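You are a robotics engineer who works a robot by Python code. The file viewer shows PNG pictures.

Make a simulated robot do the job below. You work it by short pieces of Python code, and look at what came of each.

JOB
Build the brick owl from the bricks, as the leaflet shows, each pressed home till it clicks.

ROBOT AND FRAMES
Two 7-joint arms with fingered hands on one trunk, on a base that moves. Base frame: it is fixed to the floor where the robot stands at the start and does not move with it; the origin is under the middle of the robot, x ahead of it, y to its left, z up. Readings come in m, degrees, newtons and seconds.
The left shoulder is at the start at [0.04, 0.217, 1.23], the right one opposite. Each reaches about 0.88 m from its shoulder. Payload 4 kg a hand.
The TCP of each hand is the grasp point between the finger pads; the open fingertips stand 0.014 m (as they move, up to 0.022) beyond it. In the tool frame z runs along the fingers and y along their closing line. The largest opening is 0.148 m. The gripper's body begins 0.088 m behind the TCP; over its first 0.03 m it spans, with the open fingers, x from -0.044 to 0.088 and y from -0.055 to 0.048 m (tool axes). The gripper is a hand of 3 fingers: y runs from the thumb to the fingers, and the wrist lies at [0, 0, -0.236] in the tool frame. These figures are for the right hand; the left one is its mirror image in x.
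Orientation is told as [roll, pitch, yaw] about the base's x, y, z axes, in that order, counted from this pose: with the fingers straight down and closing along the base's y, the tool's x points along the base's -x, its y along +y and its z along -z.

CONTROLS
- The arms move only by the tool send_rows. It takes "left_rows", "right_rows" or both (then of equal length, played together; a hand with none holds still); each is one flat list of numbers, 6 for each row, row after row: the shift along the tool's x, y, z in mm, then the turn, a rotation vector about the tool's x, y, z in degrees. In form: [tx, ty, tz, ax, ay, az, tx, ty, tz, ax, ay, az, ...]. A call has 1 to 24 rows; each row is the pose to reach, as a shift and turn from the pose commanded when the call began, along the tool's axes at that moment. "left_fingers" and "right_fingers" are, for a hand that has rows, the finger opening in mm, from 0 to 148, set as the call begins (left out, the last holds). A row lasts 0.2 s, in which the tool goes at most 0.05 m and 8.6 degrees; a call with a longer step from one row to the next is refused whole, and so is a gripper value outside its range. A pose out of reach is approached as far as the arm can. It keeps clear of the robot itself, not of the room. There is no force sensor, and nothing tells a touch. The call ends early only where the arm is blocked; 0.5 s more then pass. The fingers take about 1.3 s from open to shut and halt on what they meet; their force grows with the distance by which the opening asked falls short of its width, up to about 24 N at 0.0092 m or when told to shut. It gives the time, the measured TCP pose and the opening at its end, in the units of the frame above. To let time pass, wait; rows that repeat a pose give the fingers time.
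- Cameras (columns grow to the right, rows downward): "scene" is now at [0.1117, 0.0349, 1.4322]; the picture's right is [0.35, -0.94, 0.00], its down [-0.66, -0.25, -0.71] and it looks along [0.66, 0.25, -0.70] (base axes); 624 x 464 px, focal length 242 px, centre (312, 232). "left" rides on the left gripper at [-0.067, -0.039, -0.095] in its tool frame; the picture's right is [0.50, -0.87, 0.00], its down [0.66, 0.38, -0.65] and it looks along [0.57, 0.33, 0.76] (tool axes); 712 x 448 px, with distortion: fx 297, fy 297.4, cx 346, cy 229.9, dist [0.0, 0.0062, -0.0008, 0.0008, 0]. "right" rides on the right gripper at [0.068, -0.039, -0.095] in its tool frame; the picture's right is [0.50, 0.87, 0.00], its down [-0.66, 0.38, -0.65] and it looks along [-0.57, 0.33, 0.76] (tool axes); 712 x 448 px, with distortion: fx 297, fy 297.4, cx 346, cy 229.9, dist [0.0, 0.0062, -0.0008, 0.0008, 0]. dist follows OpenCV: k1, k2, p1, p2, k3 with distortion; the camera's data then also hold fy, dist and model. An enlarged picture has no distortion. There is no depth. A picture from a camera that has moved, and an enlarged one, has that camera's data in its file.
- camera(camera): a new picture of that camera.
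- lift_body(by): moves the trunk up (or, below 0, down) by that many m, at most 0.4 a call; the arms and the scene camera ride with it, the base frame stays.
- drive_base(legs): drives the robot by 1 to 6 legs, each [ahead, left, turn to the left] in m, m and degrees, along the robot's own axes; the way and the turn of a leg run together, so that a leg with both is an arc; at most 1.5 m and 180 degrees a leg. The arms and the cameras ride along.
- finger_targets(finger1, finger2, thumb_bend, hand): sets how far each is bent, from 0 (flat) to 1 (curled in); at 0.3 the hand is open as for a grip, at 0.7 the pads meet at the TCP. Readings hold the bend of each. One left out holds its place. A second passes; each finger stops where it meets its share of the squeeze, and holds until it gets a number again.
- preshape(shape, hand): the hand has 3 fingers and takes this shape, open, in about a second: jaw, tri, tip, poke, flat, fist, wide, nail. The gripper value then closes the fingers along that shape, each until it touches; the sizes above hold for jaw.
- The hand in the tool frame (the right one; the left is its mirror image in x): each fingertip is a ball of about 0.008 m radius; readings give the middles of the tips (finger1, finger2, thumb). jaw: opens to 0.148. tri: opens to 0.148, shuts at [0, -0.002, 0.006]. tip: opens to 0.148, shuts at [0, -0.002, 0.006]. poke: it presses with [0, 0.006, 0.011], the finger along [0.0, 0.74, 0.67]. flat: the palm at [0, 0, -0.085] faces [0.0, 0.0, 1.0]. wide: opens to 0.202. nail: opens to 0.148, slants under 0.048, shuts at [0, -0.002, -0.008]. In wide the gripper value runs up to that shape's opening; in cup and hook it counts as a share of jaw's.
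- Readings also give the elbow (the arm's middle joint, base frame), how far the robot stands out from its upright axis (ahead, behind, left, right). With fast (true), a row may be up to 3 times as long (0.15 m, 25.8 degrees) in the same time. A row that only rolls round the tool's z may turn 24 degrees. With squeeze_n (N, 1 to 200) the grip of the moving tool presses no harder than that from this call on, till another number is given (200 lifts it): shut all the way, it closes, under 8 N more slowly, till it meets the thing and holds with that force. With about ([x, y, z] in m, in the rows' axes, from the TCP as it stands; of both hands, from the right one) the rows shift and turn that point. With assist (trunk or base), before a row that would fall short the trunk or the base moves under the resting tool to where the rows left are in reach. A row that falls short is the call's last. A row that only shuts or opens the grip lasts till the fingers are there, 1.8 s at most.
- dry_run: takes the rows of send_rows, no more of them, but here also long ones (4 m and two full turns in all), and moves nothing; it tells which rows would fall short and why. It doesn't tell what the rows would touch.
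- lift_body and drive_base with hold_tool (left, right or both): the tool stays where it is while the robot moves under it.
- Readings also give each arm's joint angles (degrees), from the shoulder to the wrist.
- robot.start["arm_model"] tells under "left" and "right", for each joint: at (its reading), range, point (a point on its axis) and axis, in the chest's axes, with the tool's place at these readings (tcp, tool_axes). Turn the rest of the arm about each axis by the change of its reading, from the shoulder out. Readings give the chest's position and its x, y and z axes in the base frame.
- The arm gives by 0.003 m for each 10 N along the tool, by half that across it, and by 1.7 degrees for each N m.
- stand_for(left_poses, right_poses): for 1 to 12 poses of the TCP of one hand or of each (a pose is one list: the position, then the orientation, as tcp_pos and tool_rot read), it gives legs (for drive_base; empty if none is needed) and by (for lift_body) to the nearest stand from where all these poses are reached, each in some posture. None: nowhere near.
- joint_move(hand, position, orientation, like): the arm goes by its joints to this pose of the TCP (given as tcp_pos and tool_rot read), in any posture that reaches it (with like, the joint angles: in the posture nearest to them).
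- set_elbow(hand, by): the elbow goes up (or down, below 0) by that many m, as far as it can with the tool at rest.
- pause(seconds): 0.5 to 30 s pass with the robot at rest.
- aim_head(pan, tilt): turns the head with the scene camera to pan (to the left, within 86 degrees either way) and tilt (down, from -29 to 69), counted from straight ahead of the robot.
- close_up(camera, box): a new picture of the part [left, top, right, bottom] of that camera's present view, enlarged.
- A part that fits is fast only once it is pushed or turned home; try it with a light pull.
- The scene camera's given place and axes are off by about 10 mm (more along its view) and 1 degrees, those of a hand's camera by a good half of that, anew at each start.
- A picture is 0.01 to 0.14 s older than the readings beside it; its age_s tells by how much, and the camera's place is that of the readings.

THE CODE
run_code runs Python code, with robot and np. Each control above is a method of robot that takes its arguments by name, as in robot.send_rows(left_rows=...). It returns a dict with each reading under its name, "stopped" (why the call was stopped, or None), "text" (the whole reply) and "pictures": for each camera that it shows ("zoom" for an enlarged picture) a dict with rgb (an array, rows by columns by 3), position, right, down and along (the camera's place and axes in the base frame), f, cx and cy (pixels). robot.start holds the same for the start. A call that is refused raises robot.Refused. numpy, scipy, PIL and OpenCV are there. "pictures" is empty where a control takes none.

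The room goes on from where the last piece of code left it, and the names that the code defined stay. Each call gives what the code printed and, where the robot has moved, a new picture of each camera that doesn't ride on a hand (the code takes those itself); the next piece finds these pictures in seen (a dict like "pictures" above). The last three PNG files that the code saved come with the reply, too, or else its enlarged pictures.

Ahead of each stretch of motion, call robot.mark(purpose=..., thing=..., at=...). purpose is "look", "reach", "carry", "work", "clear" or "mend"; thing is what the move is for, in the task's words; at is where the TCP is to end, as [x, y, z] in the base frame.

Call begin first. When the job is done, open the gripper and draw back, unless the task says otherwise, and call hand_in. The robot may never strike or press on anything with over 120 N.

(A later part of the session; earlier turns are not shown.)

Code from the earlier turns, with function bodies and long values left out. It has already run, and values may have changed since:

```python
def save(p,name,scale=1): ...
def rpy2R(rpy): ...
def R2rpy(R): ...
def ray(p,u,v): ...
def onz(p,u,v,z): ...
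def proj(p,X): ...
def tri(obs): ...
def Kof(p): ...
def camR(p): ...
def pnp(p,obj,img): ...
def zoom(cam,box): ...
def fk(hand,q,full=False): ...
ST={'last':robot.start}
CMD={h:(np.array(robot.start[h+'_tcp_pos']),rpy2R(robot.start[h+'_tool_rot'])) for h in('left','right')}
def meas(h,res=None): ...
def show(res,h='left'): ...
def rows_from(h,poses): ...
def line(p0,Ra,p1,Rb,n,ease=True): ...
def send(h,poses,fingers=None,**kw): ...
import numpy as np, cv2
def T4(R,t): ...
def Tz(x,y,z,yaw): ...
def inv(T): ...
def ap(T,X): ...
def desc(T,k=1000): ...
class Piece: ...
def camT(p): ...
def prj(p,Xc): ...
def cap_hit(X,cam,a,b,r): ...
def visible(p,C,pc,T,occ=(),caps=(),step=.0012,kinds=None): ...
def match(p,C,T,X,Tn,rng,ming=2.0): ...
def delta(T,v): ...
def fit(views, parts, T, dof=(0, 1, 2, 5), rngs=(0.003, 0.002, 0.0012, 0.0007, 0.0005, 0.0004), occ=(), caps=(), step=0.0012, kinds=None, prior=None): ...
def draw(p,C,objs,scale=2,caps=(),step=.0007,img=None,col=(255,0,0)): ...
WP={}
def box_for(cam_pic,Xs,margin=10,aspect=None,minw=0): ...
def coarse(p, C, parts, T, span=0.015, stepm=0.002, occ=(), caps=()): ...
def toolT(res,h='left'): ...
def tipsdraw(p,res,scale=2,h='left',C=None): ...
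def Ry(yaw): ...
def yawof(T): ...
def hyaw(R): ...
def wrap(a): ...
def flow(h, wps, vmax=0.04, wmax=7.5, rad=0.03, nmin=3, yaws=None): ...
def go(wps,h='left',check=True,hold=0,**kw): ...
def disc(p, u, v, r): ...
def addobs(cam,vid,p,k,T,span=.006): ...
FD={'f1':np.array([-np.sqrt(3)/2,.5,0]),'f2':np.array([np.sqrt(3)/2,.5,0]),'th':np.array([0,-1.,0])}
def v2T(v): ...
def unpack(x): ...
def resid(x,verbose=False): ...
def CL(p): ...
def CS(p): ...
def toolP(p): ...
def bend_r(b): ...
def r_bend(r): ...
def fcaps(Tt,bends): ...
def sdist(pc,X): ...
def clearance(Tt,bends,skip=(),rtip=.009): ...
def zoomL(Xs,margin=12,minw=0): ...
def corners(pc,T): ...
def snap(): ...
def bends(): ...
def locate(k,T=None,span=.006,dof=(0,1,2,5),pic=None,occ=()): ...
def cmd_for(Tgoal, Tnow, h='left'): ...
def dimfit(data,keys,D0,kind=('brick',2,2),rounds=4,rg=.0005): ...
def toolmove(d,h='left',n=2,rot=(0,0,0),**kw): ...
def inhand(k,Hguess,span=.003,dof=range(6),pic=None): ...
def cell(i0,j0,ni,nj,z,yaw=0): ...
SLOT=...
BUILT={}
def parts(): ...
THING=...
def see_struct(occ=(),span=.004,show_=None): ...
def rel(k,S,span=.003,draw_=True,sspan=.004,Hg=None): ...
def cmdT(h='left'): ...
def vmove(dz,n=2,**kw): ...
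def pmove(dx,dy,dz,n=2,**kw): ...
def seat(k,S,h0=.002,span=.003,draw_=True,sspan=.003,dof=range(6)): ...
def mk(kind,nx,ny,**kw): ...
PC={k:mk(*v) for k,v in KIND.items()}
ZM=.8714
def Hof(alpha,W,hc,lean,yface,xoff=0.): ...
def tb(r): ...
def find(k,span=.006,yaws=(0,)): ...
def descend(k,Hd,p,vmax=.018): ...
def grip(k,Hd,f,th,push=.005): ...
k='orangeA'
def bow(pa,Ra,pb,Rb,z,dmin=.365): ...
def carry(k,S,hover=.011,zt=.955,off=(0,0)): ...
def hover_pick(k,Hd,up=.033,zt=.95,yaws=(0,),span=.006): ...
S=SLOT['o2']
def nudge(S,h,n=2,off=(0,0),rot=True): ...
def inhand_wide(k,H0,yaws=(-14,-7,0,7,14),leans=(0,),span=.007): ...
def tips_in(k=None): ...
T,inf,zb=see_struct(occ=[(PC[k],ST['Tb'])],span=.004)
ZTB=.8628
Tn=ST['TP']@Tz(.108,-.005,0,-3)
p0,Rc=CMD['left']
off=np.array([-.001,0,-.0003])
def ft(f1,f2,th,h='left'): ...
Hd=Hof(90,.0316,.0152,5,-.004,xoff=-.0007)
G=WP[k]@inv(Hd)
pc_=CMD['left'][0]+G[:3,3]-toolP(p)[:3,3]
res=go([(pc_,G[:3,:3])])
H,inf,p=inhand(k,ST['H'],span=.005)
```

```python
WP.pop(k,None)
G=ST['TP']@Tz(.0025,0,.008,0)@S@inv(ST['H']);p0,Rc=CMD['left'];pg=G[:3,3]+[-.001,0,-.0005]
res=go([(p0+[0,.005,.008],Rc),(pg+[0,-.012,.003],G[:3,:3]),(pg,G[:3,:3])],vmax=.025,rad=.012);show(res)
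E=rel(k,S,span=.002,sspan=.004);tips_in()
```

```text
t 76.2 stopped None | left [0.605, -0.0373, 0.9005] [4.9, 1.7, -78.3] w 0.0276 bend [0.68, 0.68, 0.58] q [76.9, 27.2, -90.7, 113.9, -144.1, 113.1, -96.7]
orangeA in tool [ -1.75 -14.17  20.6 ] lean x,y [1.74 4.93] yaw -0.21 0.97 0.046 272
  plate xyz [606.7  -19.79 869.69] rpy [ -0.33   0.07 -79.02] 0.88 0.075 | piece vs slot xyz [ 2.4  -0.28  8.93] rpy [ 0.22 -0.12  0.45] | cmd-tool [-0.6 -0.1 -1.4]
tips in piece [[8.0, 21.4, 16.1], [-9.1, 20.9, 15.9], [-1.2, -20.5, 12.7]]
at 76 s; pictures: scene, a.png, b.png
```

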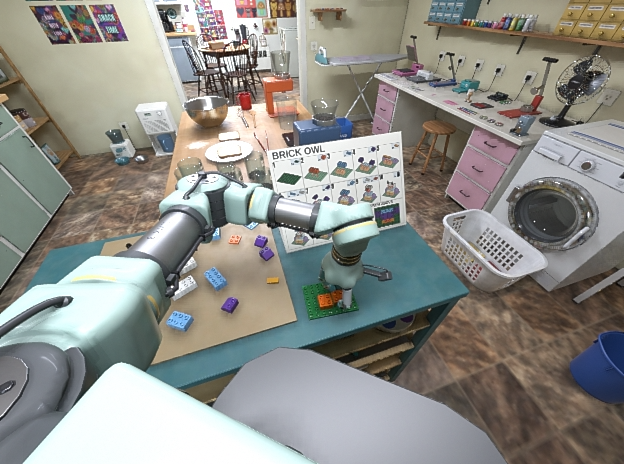

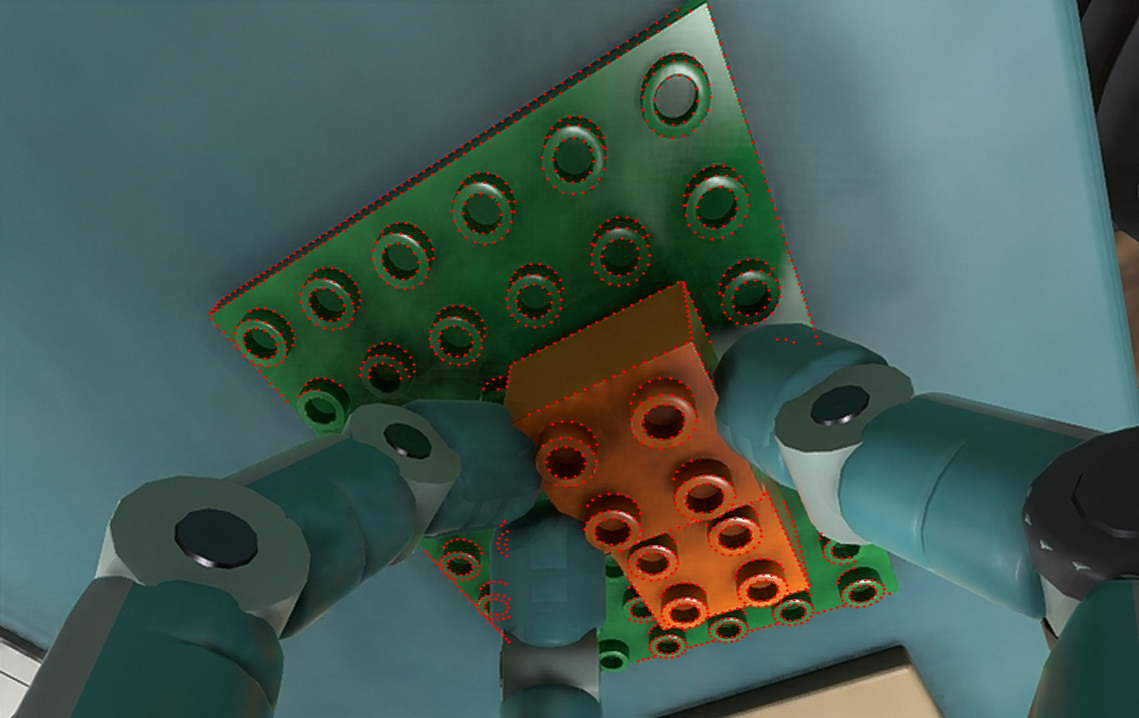

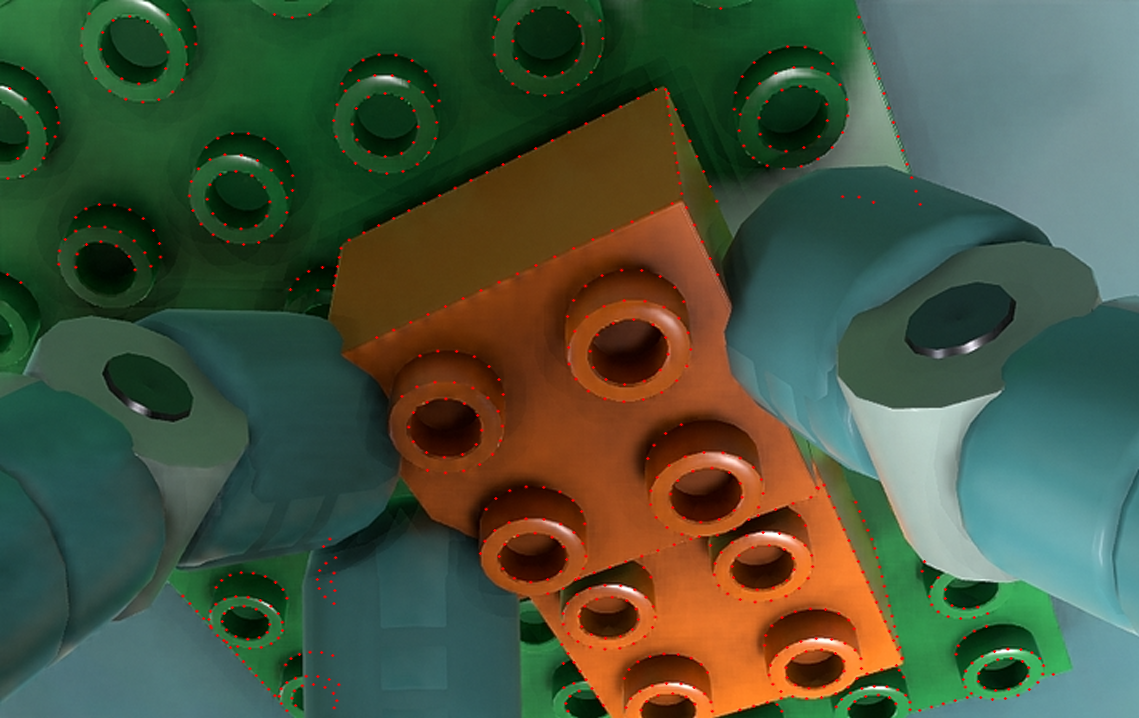

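```python
nudge(S,.0052,off=(0,0));E=rel(k,S,span=.001,sspan=.002,draw_=False)
if np.abs(E[:2,3]).max()<.0012:
    robot.mark(purpose='work',thing=THING[k],at=[float(x) for x in CMD['left'][0]-[0,0,.004]])
    nudge(S,.002,rot=False);E=rel(k,S,span=.002,sspan=.003);tips_in()
```

```text
t 76.9 stopped None | left [0.6061, -0.0346, 0.8972] [4.9, 1.8, -78.9] w 0.0276 bend [0.68, 0.68, 0.58] q [76.6, 27.6, -91.0, 114.0, -144.3, 112.6, -97.1]
orangeA in tool [ -1.77 -14.18  20.61] lean x,y [1.77 4.93] yaw -0.19 0.97 0.044 271
  plate xyz [606.18 -20.   868.7 ] rpy [ -0.25   0.08 -79.13] 0.89 0.073 | piece vs slot xyz [-0.31  0.14  5.22] rpy [ 0.17 -0.01 -0.06] | cmd-tool [ 0.  -0.2 -0.5]
t 77.5 stopped None | left [0.6053, -0.0351, 0.8949] [5.0, 1.7, -78.9] w 0.0276 bend [0.68, 0.68, 0.58] q [76.4, 27.6, -91.1, 113.9, -144.4, 112.4, -97.0]
orangeA in tool [ -1.7  -14.14  20.54] lean x,y [1.69 4.81] yaw -0.22 0.97 0.041 273
  plate xyz [606.85 -20.88 869.95] rpy [ -0.12   0.09 -79.26] 0.88 0.078 | piece vs slot xyz [ 0.03 -0.04  3.66] rpy [ 0.3   0.05 -0.04] | cmd-tool [-0.5  0.8 -3.3]
tips in piece [[8.0, 21.4, 16.0], [-9.1, 21.0, 15.8], [-1.2, -20.5, 12.7]]
at 78 s; pictures: scene, a.png, b.png
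```

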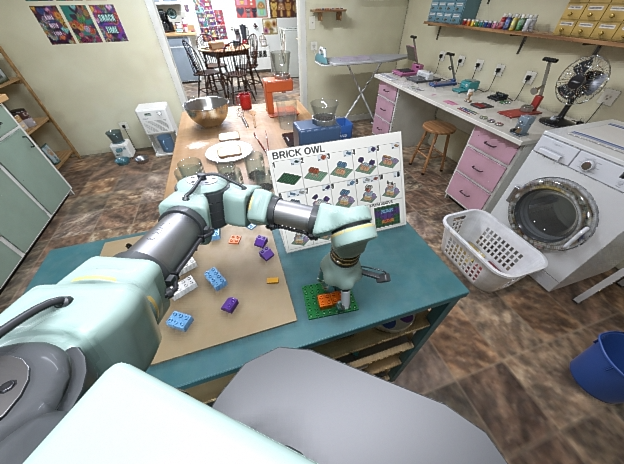

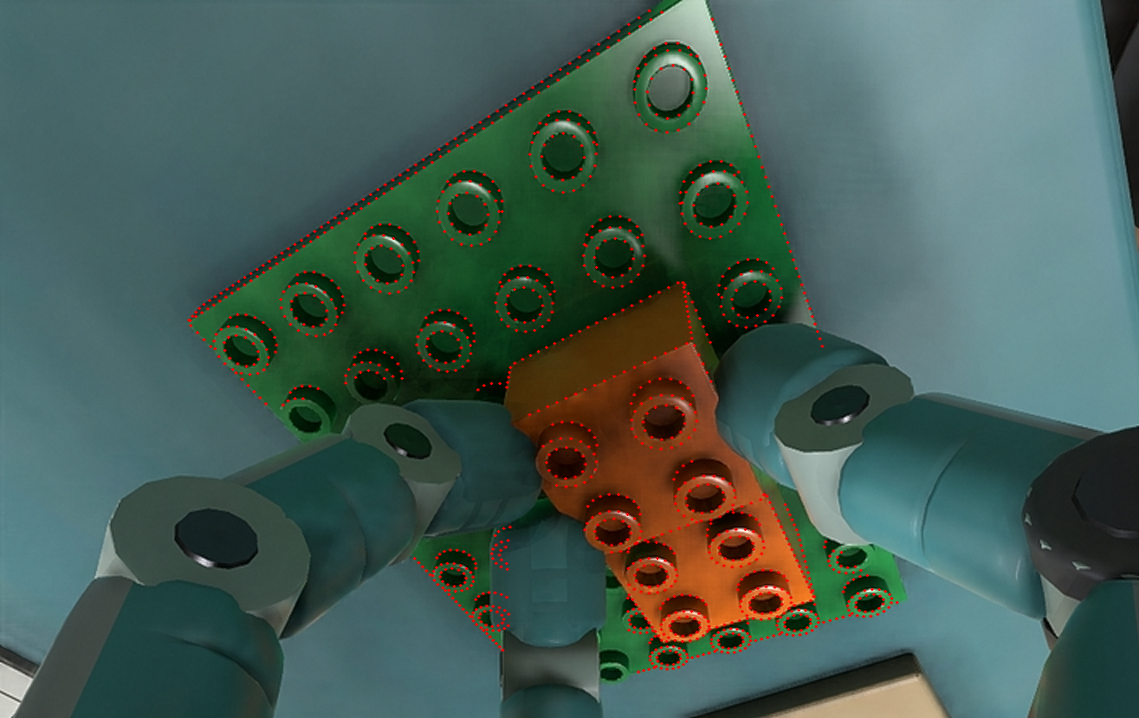

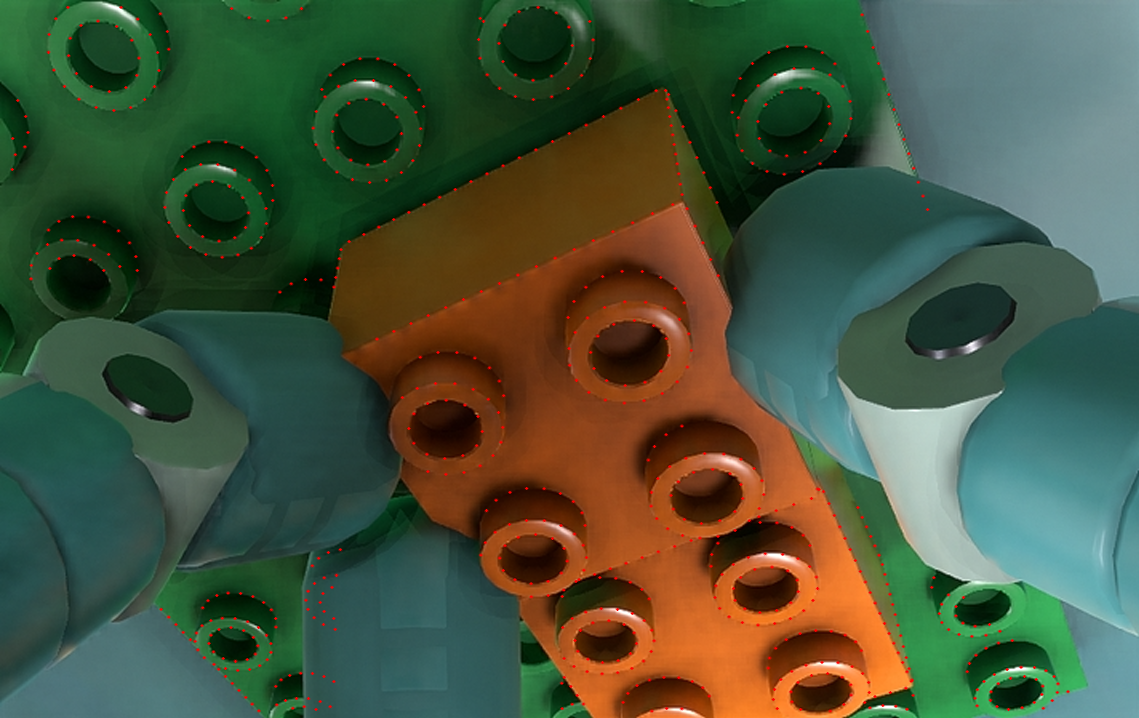

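```python
OFF=np.array([-.0008,0,-.0005])
def release_rise(k,S,f=.615,th=None,back=.003,top=.0234,hz=.0037,at=(0,0),yaw=None,clear=.005):
    ft(f,f,th)
    p0,Rc=CMD['left'];c=(ST['TP']@Tz(at[0],at[1],0,0)@S)[:3,3];Rl=Ry(hyaw(Rc) if yaw is None else yaw)
    dxy=p0-ST['Tt'][:3,3];dxy=np.r_[np.clip(dxy[:2],-.002,.002)*.5+OFF[:2]*.5,OFF[2]]
    pt=c+[0,0,hz+top+.012+clear]+dxy;b=-Rc[:,1]*back;b[2]=0
    res=go([(p0+b+[0,0,.003],Rc),(np.r_[(p0+b)[:2],pt[2]-.002],Rc),(pt,Rl)],vmax=.018,rad=.006);show(res)
release_rise(k,S);E=seat(k,S,.0036)
```

```text
t 78.9 bend [0.62, 0.62, 0.57] tips [[-18.5, 13.2, 6.4], [18.7, 13.9, 7.2], [0.3, -33.0, 6.9]] w 0.0353 
t 80.1 stopped None | left [0.5935, -0.038, 0.9139] [0.2, -0.1, -79.4] w 0.0347 bend [0.61, 0.61, 0.57] q [76.4, 29.1, -87.2, 115.1, -139.1, 111.6, -98.2]
  plate xyz [605.99 -20.86 869.75] rpy [ -0.42  -0.01 -79.11] 0.21 | orangeA vs slot xyz [-1.51  3.75  3.92] rpy [ 0.62 -0.66  1.5 ] 0.4 320 | tcp vs slot [ 0.4  0.7 43.8] | cmd-tool [-0.9  0.6 -0.1]
at 80 s; pictures: scene, a.png, b.png
```

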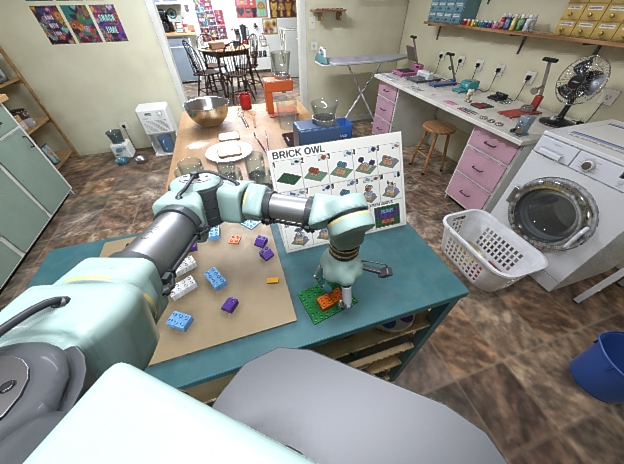

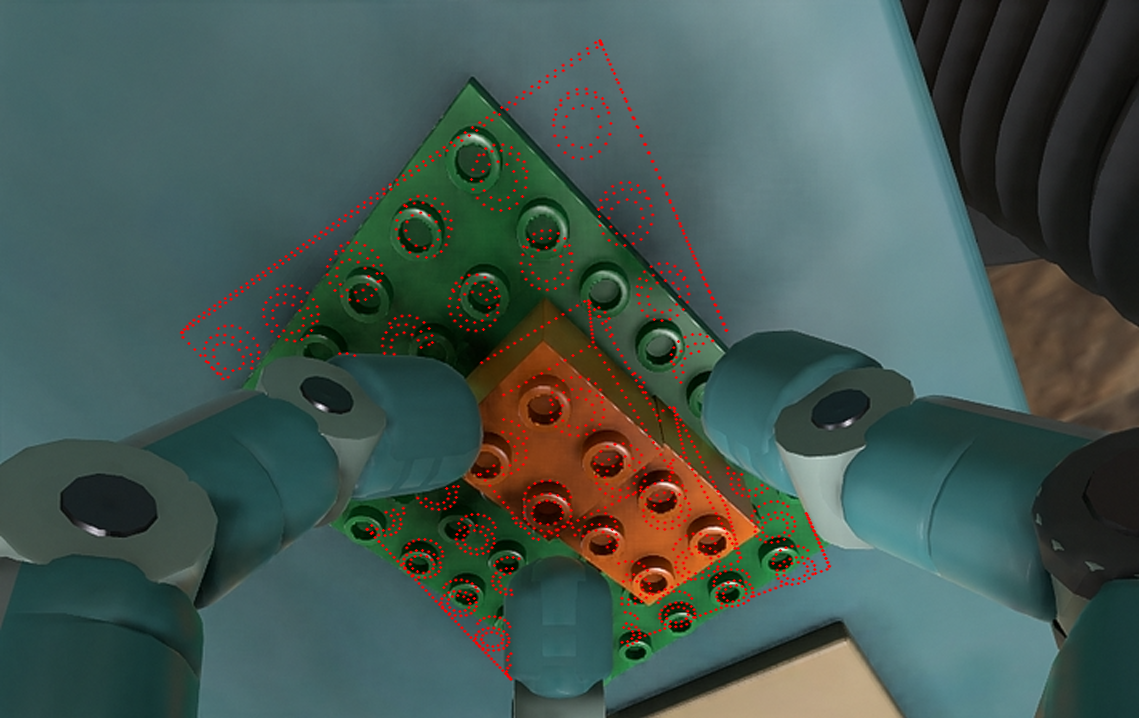

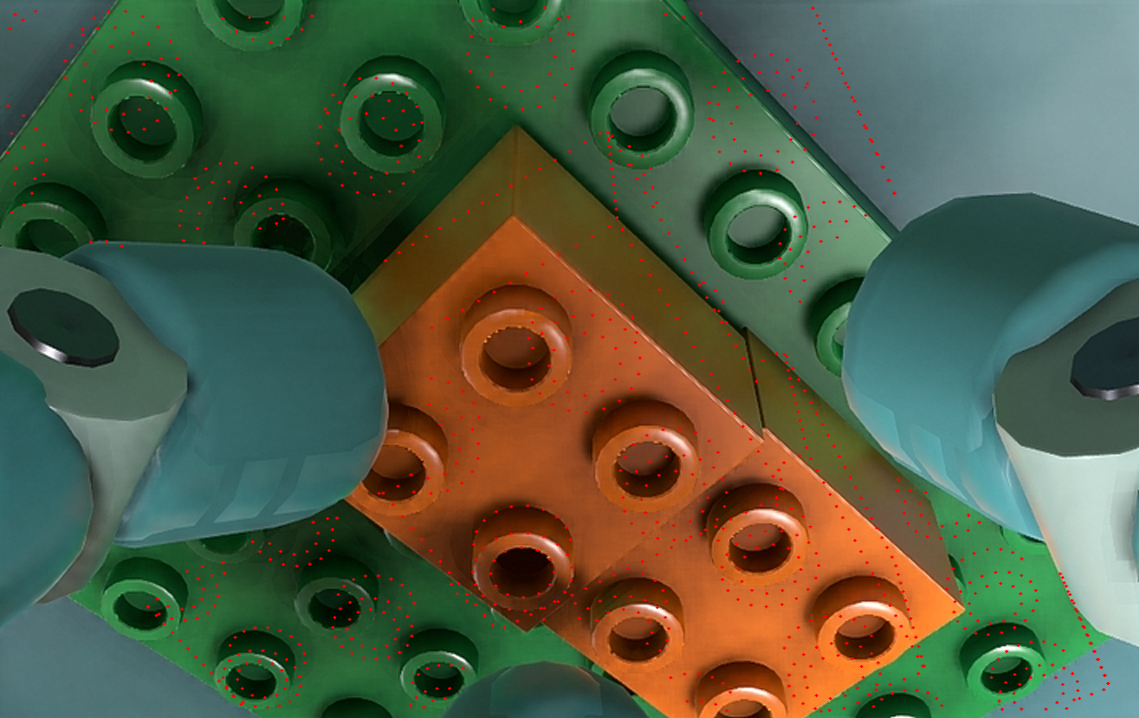

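```python
def struct_wide(extra=(),yaws=range(-30,31,5),span=.016):
    zb=zoom('left',[120,0,590,296]);C=CL(zb);cp=fcaps(toolP(zb),bends());best=None;pr=parts()+list(extra)
    for dy in yaws:
        T=coarse(zb,C,pr,ST['TP']@Tz(0,0,0,dy),span=span,caps=cp)
        T,inf=fit([(zb,C)],pr,T,dof=(0,1,5),caps=cp,rngs=(.003,.002,.001,.0006),step=.003)
        if best is None or inf['inl']>best[1]['inl']: best=(T,inf)
    print('wide',desc(best[0]),best[1]['inl']);ST['TP']=best[0]
ST['TP']=Tz(.6065,-.0205,.8695,-79.2)
struct_wide([(PC[k],S@Tz(0,0,.0036,0))],yaws=(17,20,23,26))
E=seat(k,S,.0036)
```

```text
wide xyz [606.24 -16.24 869.5 ] rpy [  0.     0.   -62.91] 0.75
  plate xyz [606.15 -16.23 869.35] rpy [ -0.69   0.03 -62.85] 0.87 | orangeA vs slot xyz [-0.03  0.08  3.2 ] rpy [ 0.45  0.1  -0.13] 0.97 317 | tcp vs slot [-0.4 -5.7 44. ] | cmd-tool [-0.9  0.6 -0.1]
at 80 s; pictures: a.png, b.png
```

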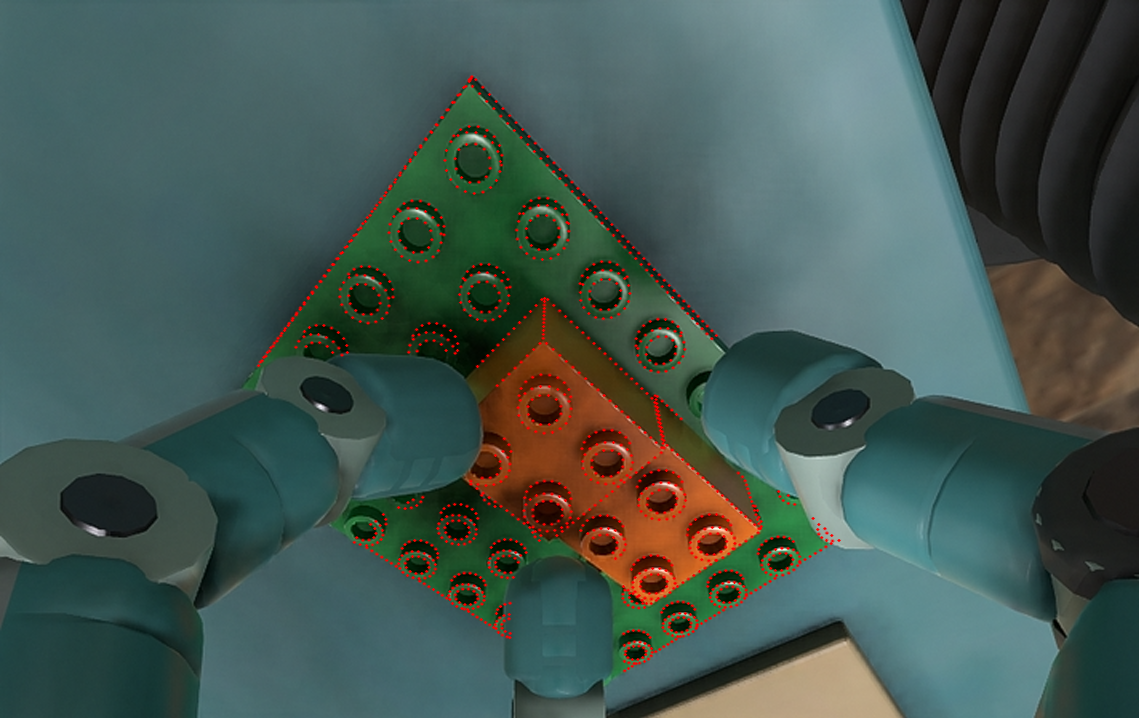

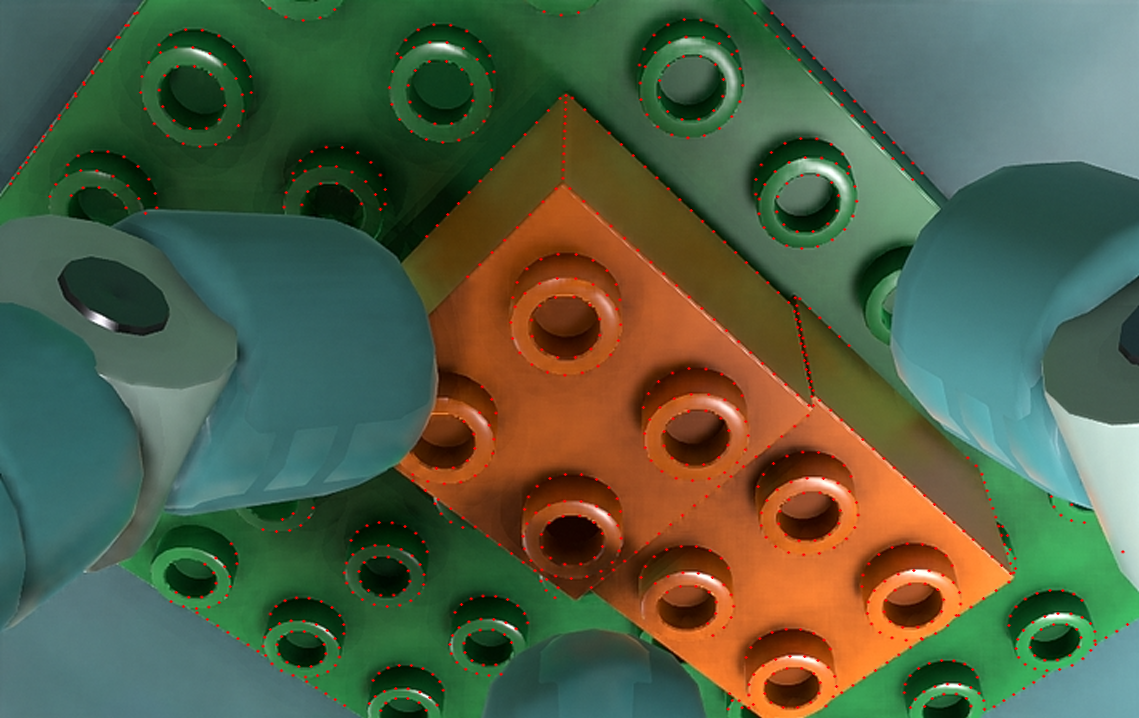

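```python
def press(k,S,top=.0234,over=.011,at=(0,0),up=.024,yaw=None,reach=.011,shut=True,pre=3):
    # at: point in the plate's axes from the slot's middle; the shut tips reach about 11 mm below the TCP
    Tt=ST['Tt_in_P'];tgt=S[:3,3]+[at[0],at[1],top+reach];d=ST['TP'][:3,:3]@(tgt-Tt[:3,3]);p0,Rc=CMD['left']
    Rg=Rc if yaw is None else Ry(yaw);c=p0+d;h0=-d[2]
    robot.mark(purpose='work',thing=THING[k],at=[float(x) for x in c])
    ps=line(p0,Rc,c+[0,0,min(h0-.0008,.007)],Rg,pre)
    zs=list(np.linspace(.003,-over,int(round((over+.003)/.004))+1))+[-over-.0006,-over*.5,.004,.004+(up-.004)*.7,up]
    res=send('left',ps+[(c+[0,0,z],Rg) for z in zs],**({'fingers':0} if shut else {}));show(res);return res
press(k,S,yaw=-72)
robot.mark(purpose='reach',thing=THING['b24'],at=[0.64,0.265,0.891])
ft(.69,.69,.325)
E=seat(k,S,0.)
```

```text
t 83.0 stopped None | left [0.5991, -0.036, 0.929] [0.1, 0.0, -71.9] w 0.0 bend [0.72, 0.71, 0.69] q [76.5, 29.5, -84.7, 114.9, -139.4, 114.7, -93.5]
t 84.4 bend [0.69, 0.69, 0.34] tips [[-8.2, 4.7, 6.4], [8.8, 5.4, 6.1], [-0.2, -78.3, 6.1]] w 0.0695 
  plate xyz [606.34 -12.99 868.15] rpy [ -0.37   0.74 -61.43] 0.51 | orangeA vs slot xyz [-0.18  0.43  0.35] rpy [ 0.07 -0.74  0.35] 0.95 276 | tcp vs slot [ 0.9 -2.7 60.3] | cmd-tool [ 0.   0.3 -0.5]
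at 84 s; pictures: scene, a.png, b.png
```

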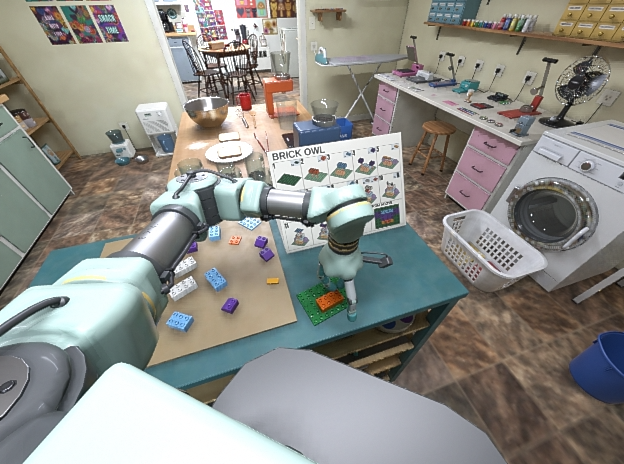

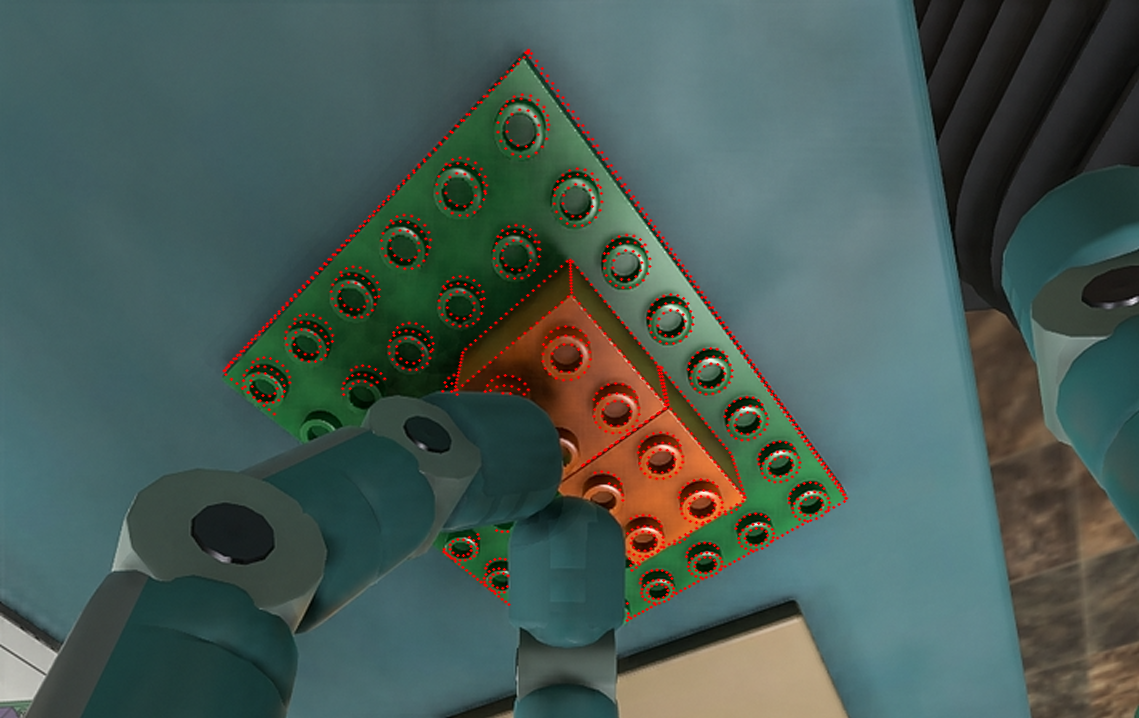

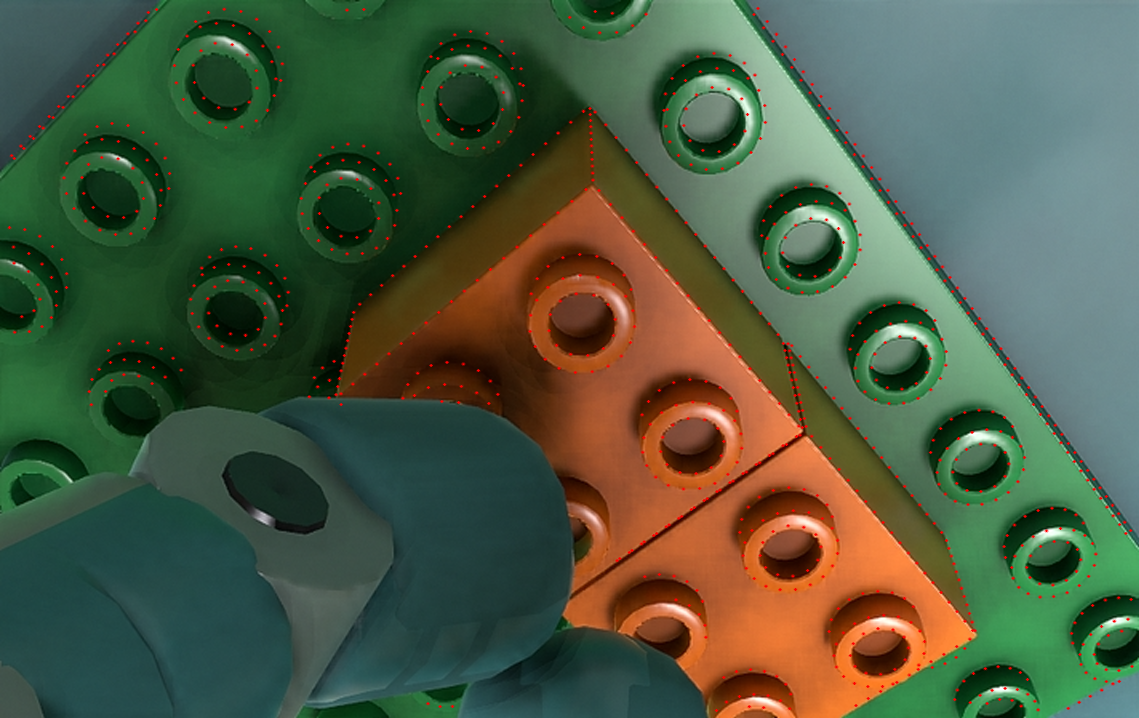

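```python
def see_struct(occ=(),span=.004,extra=()):
    zb=zoom('left',[120,0,590,296]);C=CL(zb);cp=fcaps(toolP(zb),bends());best=None;pr=parts()+list(extra)
    for dy,sp in((0,span),(3,.007),(-3,.007),(7,.010),(-7,.010),(12,.012),(-12,.012)):
        T=ST['TP']@Tz(0,0,0,dy)
        if sp: T=coarse(zb,C,pr,T,span=sp,caps=cp,occ=occ)
        T,inf=fit([(zb,C)],pr,T,dof=(0,1,2,5),caps=cp,occ=occ,rngs=(.0025,.002,.0012),step=.0025)
        T,inf=fit([(zb,C)],pr,T,dof=range(6),caps=cp,occ=occ,rngs=(.001,.0006,.0005,.0004),step=.0015)
        if best is None or inf['inl']>best[1]['inl']: best=(T,inf)
        if inf['inl']>.74: break
    T,inf=best;ST['TPm']=T;ST['TP']=Tz(T[0,3],T[1,3],.8693,yawof(T));ST['zb']=zb
    return T,inf,zb
E=seat(k,S,0.,draw_=False);BUILT[k]=S.copy()
def grip(k,Hd,th,push=.006):
    ft(None,None,th);snap();H,inf,p=inhand(k,T4(np.eye(3),[0,push,0])@Hd,span=.004);ST['H']=H;tips_in()
    save(draw(p,CL(p),[(PC[k],toolP(p)@H)],step=.001,scale=1.3,caps=fcaps(toolP(p),bends())),'b.png');return H
k='b24';Hd=Hof(0,.0635,.0148,2.5,-.004,xoff=.0008)
p=hover_pick(k,Hd);descend(k,Hd,p);H=grip(k,Hd,.388)
```

```text
plate xyz [606.41 -12.7  868.63] rpy [ -0.28   0.02 -60.92] 0.91 | orangeA vs slot xyz [-0.11  0.09 -0.33] rpy [-0.04 -0.06 -0.13] 0.94 276 | tcp vs slot [ 1.7 -2.9 59.7] | cmd-tool [ 0.   0.3 -0.5]
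hand yaw -46.8 {'b24': np.float64(-1.0), 'whiteB': np.float64(13.9)}
t 87.8 stopped None | left [0.6885, 0.3096, 0.9254] [2.5, 0.0, -46.8] w 0.0722 bend [0.69, 0.69, 0.33] q [72.3, 80.4, -82.3, 114.7, -129.9, 99.4, -110.5]
elbow [0.4997, 0.5144, 1.2045]
b24 xyz [661.03 286.13 871.75] rpy [ 0.    0.   43.41] 0.94 0.046 631 moved [-1.7 -0.1  0.4] cmd-tool [0.6 0.3 0. ]
clear {'b24': np.float64(0.9), 'whiteB': np.float64(13.0)}
t 89.1 stopped None | left [0.6887, 0.3108, 0.8925] [2.5, 0.0, -46.8] w 0.0722 bend [0.69, 0.69, 0.33] q [68.1, 79.3, -83.5, 113.2, -130.4, 93.4, -107.6]
t 90.1 bend [0.68, 0.68, 0.4] tips [[-8.9, 6.3, 6.1], [9.2, 6.0, 6.2], [0.1, -69.9, 5.1]] w 0.0617 
b24 in tool [  1.66 -33.21  19.8 ] lean x,y [-0.08  2.58] yaw 90.24 0.97 0.039 519
tips in piece [[38.8, -10.7, 15.5], [38.6, 7.4, 15.3], [-37.3, -1.4, 13.0]]
at 90 s; pictures: scene, a.png, b.png
```

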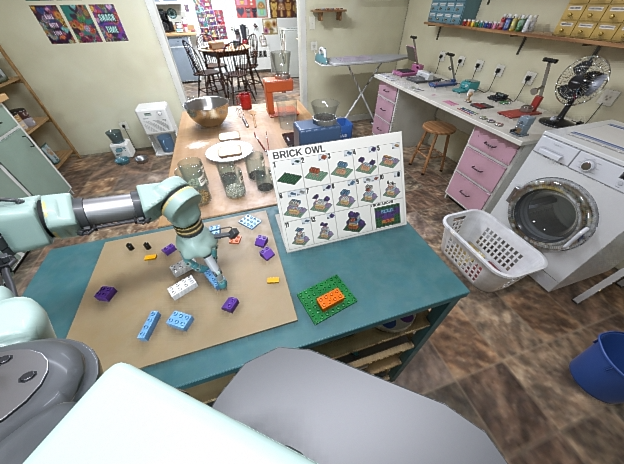

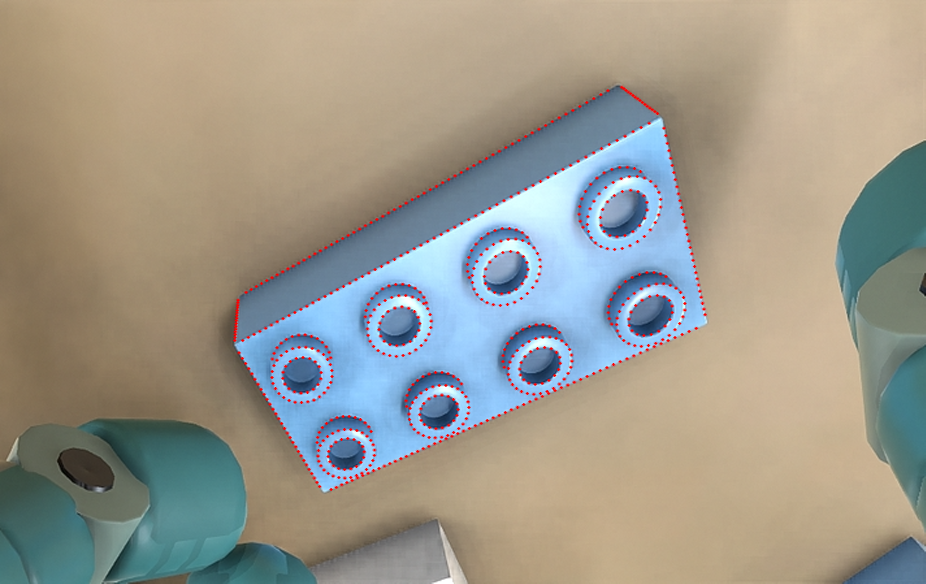

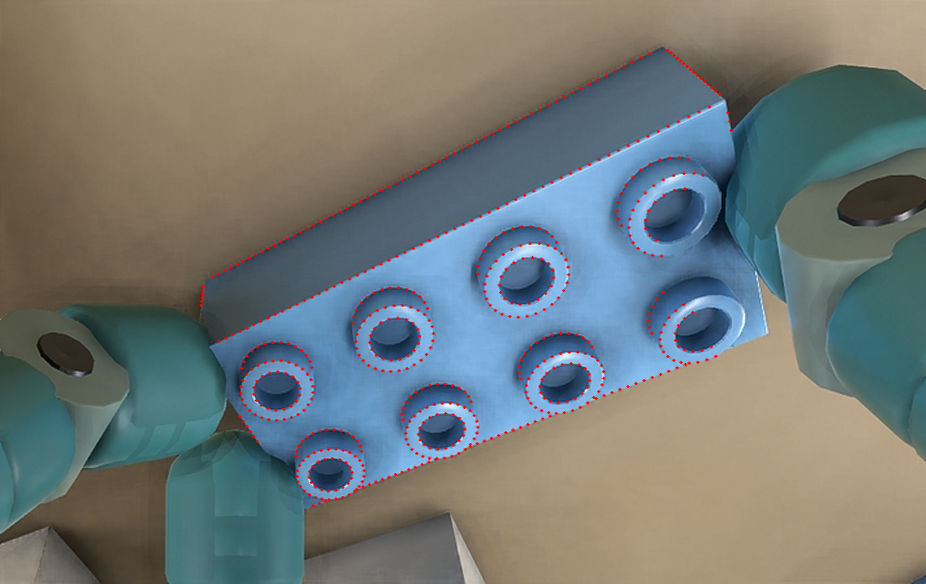

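```python
H=grip(k,ST['H'],.405,push=.002)
```

```text
t 91.1 bend [0.68, 0.68, 0.41] tips [[-8.8, 7.4, 6.1], [9.0, 7.3, 7.0], [0.0, -67.1, 5.3]] w 0.0591 
b24 in tool [  1.69 -31.07  20.42] lean x,y [-0.09  2.71] yaw 90.22 0.97 0.035 501
tips in piece [[37.7, -10.6, 16.1], [37.7, 7.2, 15.2], [-36.7, -1.5, 13.4]]
at 91 s; pictures: scene, b.png
```

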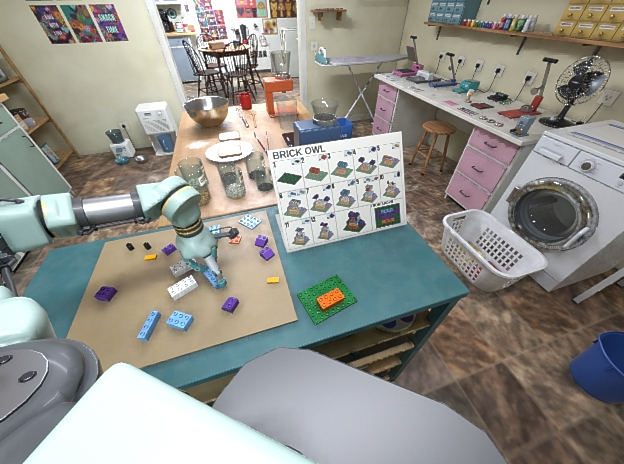

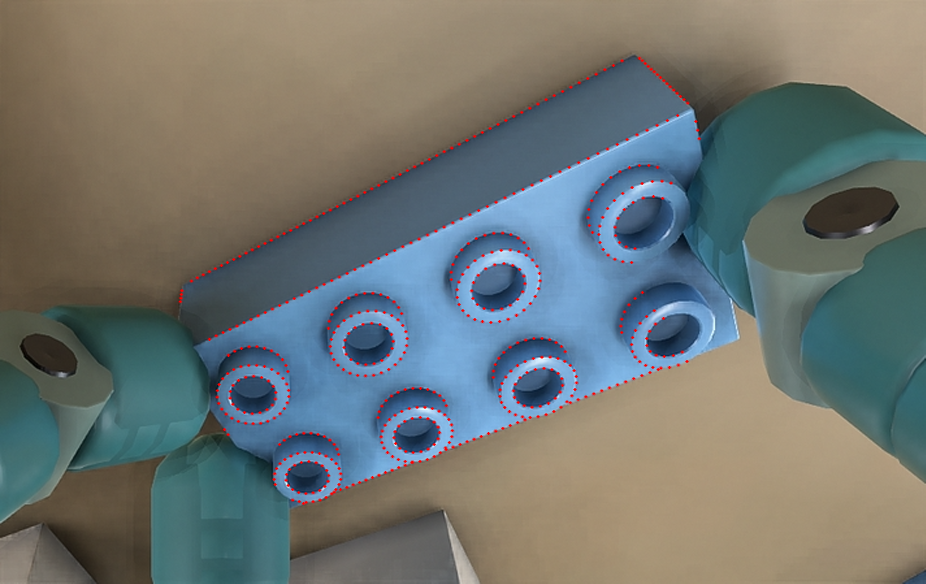

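```python
S=SLOT['b24']@Tz(0,0,0,180);carry(k,S,off=(0,.0035),hover=.010);E=rel(k,S);tips_in()
```

```text
t 95.5 stopped None | left [0.6093, 0.0252, 0.9028] [2.8, -0.2, 28.9] w 0.0536 bend [0.69, 0.69, 0.42] q [67.5, 36.9, -78.1, 117.4, -147.6, 122.2, -3.6]
elbow [0.6295, 0.2916, 1.1146]
b24 in tool [  4.64 -31.93  20.9 ] lean x,y [2.15 2.36] yaw 90.25 0.38 0.138 464
  plate xyz [606.73 -11.85 869.63] rpy [ -0.14  -0.24 -61.09] 0.84 0.082 | piece vs slot xyz [-1.79  1.49 10.08] rpy [-2.52 -0.64  0.17] | cmd-tool [-0.   1.  -1.3]
tips in piece [[35.4, -14.3, 16.0], [36.3, 3.1, 17.4], [-31.2, -5.0, 13.1]]
at 95 s; pictures: scene, a.png, b.png
```

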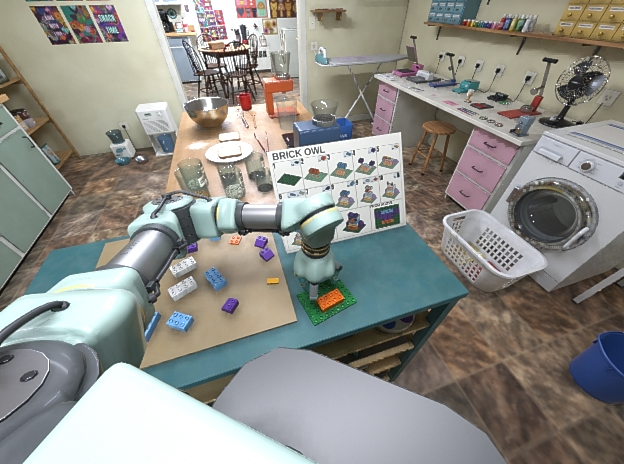

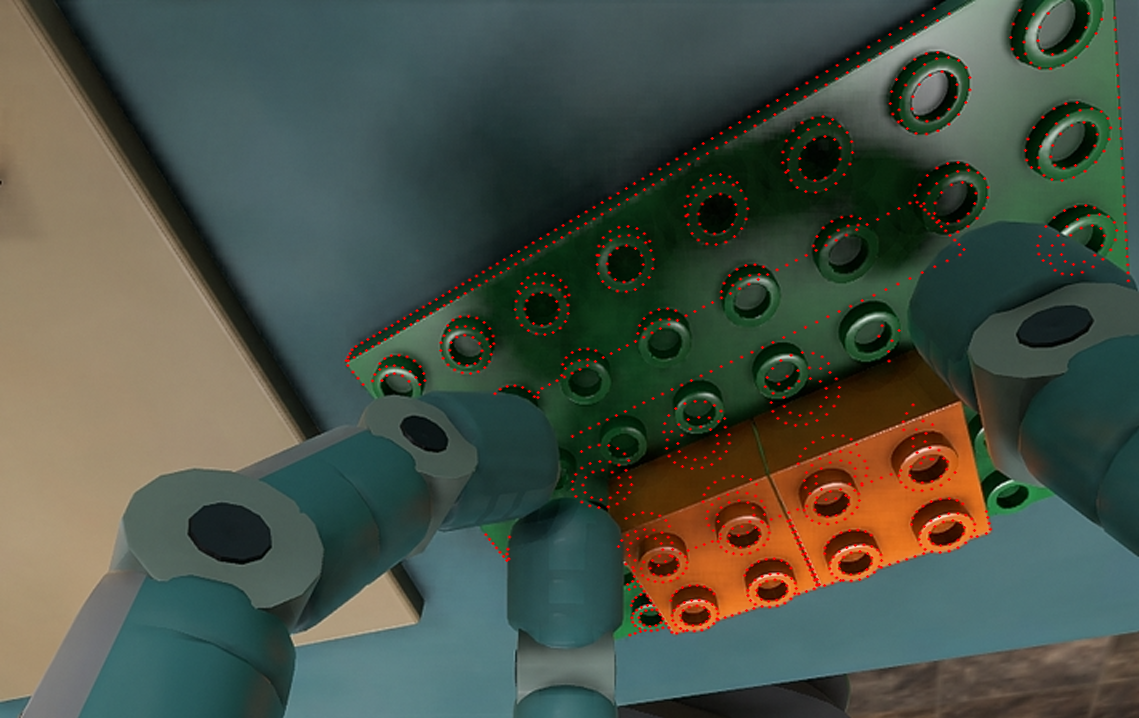

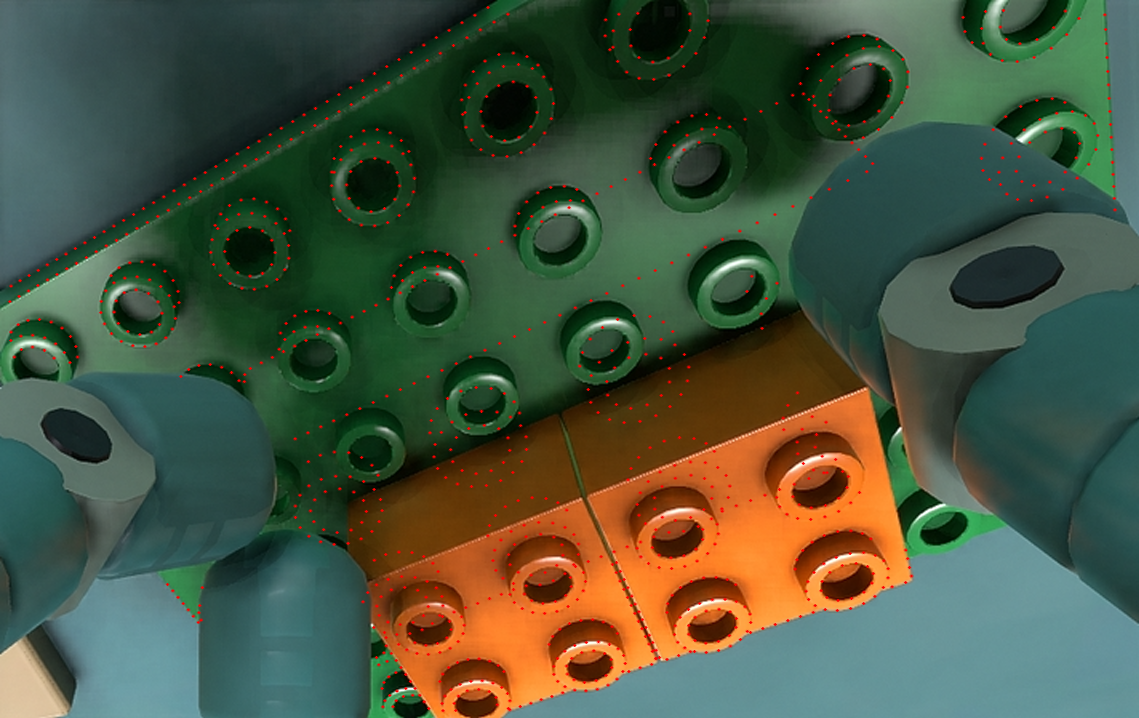

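```python
print(ST['last']['left_fingertips'])
def fcaps(Tt,bends):
    out=[]
    for f,b in zip(('f1','f2','th'),bends):
        e=FD[f];dj=np.array([np.interp(b,[.3,.47,.65,.7],[79.9,55.2,34.5,26.3]),np.interp(b,[.3,.47,.65,.7],[-18.6,-18.1,-11.5,-10.5])])*1e-3
        mj=np.array([np.interp(b,[.3,.65,.7],[68.4,48.6,45]),np.interp(b,[.3,.65,.7],[-50.7,-42.5,-40])])*1e-3
        tp=np.array([bend_r(b),.006]);tp=tp+(dj-tp)/np.linalg.norm(dj-tp)*.004
        P3=ap(Tt,[e*r+[0,0,z] for r,z in(tp,dj,mj,(.034,-.09))])
        out+=[(P3[0],P3[1],.012),(P3[1],P3[2],.0125),(P3[2],P3[3],.0145)]
    return out
WP[k]=Tz(.6645,.2895,ZM,43.5)
robot.mark(purpose='mend',thing=THING[k],at=[0.688,0.310,0.888])
vmove(.03,n=2);ft(None,None,.325)
Hd=Hof(0,.0635,.0112,2.5,-.004,xoff=.0005)
p=hover_pick(k,Hd,yaws=(0,-5,5),span=.009);descend(k,Hd,p);H=grip(k,Hd,.405)
```

```text
[[-0.0089, 0.0042, 0.0059], [0.0085, 0.005, 0.0051], [0.0, -0.0625, 0.0064]]
cmd z 930.9 t 96.5 stopped None | left [0.609, 0.0245, 0.9327] [3.0, -0.2, 28.9] w 0.0536 bend [0.69, 0.69, 0.42] q [71.1, 37.1, -77.2, 119.0, -145.0, 125.0, -3.6]
t 97.8 bend [0.69, 0.69, 0.33] tips [[-8.9, 4.2, 5.9], [8.5, 5.0, 5.1], [-0.4, -82.2, 4.6]] w 0.0729 
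hand yaw -46.5 {'b24': np.float64(0.9), 'whiteB': np.float64(10.2)}
t 101.8 stopped None | left [0.6911, 0.3149, 0.9219] [2.3, 0.1, -46.1] w 0.0737 bend [0.69, 0.69, 0.32] q [77.3, 80.6, -89.3, 113.5, -128.2, 96.3, -109.5]
elbow [0.5008, 0.5184, 1.2124]
b24 xyz [664.17 288.58 871.46] rpy [ 0.   0.  43.3] 0.94 0.046 632 moved [-0.3 -0.9  0.1] cmd-tool [-0.5 -1.1  0.4]
clear {'b24': np.float64(2.3), 'whiteB': np.float64(10.7)}
t 103.0 stopped None | left [0.6906, 0.3118, 0.8904] [2.5, -0.2, -46.7] w 0.0737 bend [0.69, 0.69, 0.32] q [73.1, 79.3, -90.4, 112.6, -129.1, 90.2, -106.2]
t 104.3 bend [0.68, 0.68, 0.42] tips [[-8.7, 7.0, 6.4], [8.8, 6.9, 6.8], [0.0, -66.8, 5.0]] w 0.059 
b24 in tool [  0.84 -30.96  17.16] lean x,y [-0.2   2.66] yaw 90.13 0.98 0.038 486
tips in piece [[37.4, -9.6, 12.5], [37.4, 7.9, 12.1], [-36.4, -0.7, 10.5]]
at 104 s; pictures: scene, a.png, b.png
```

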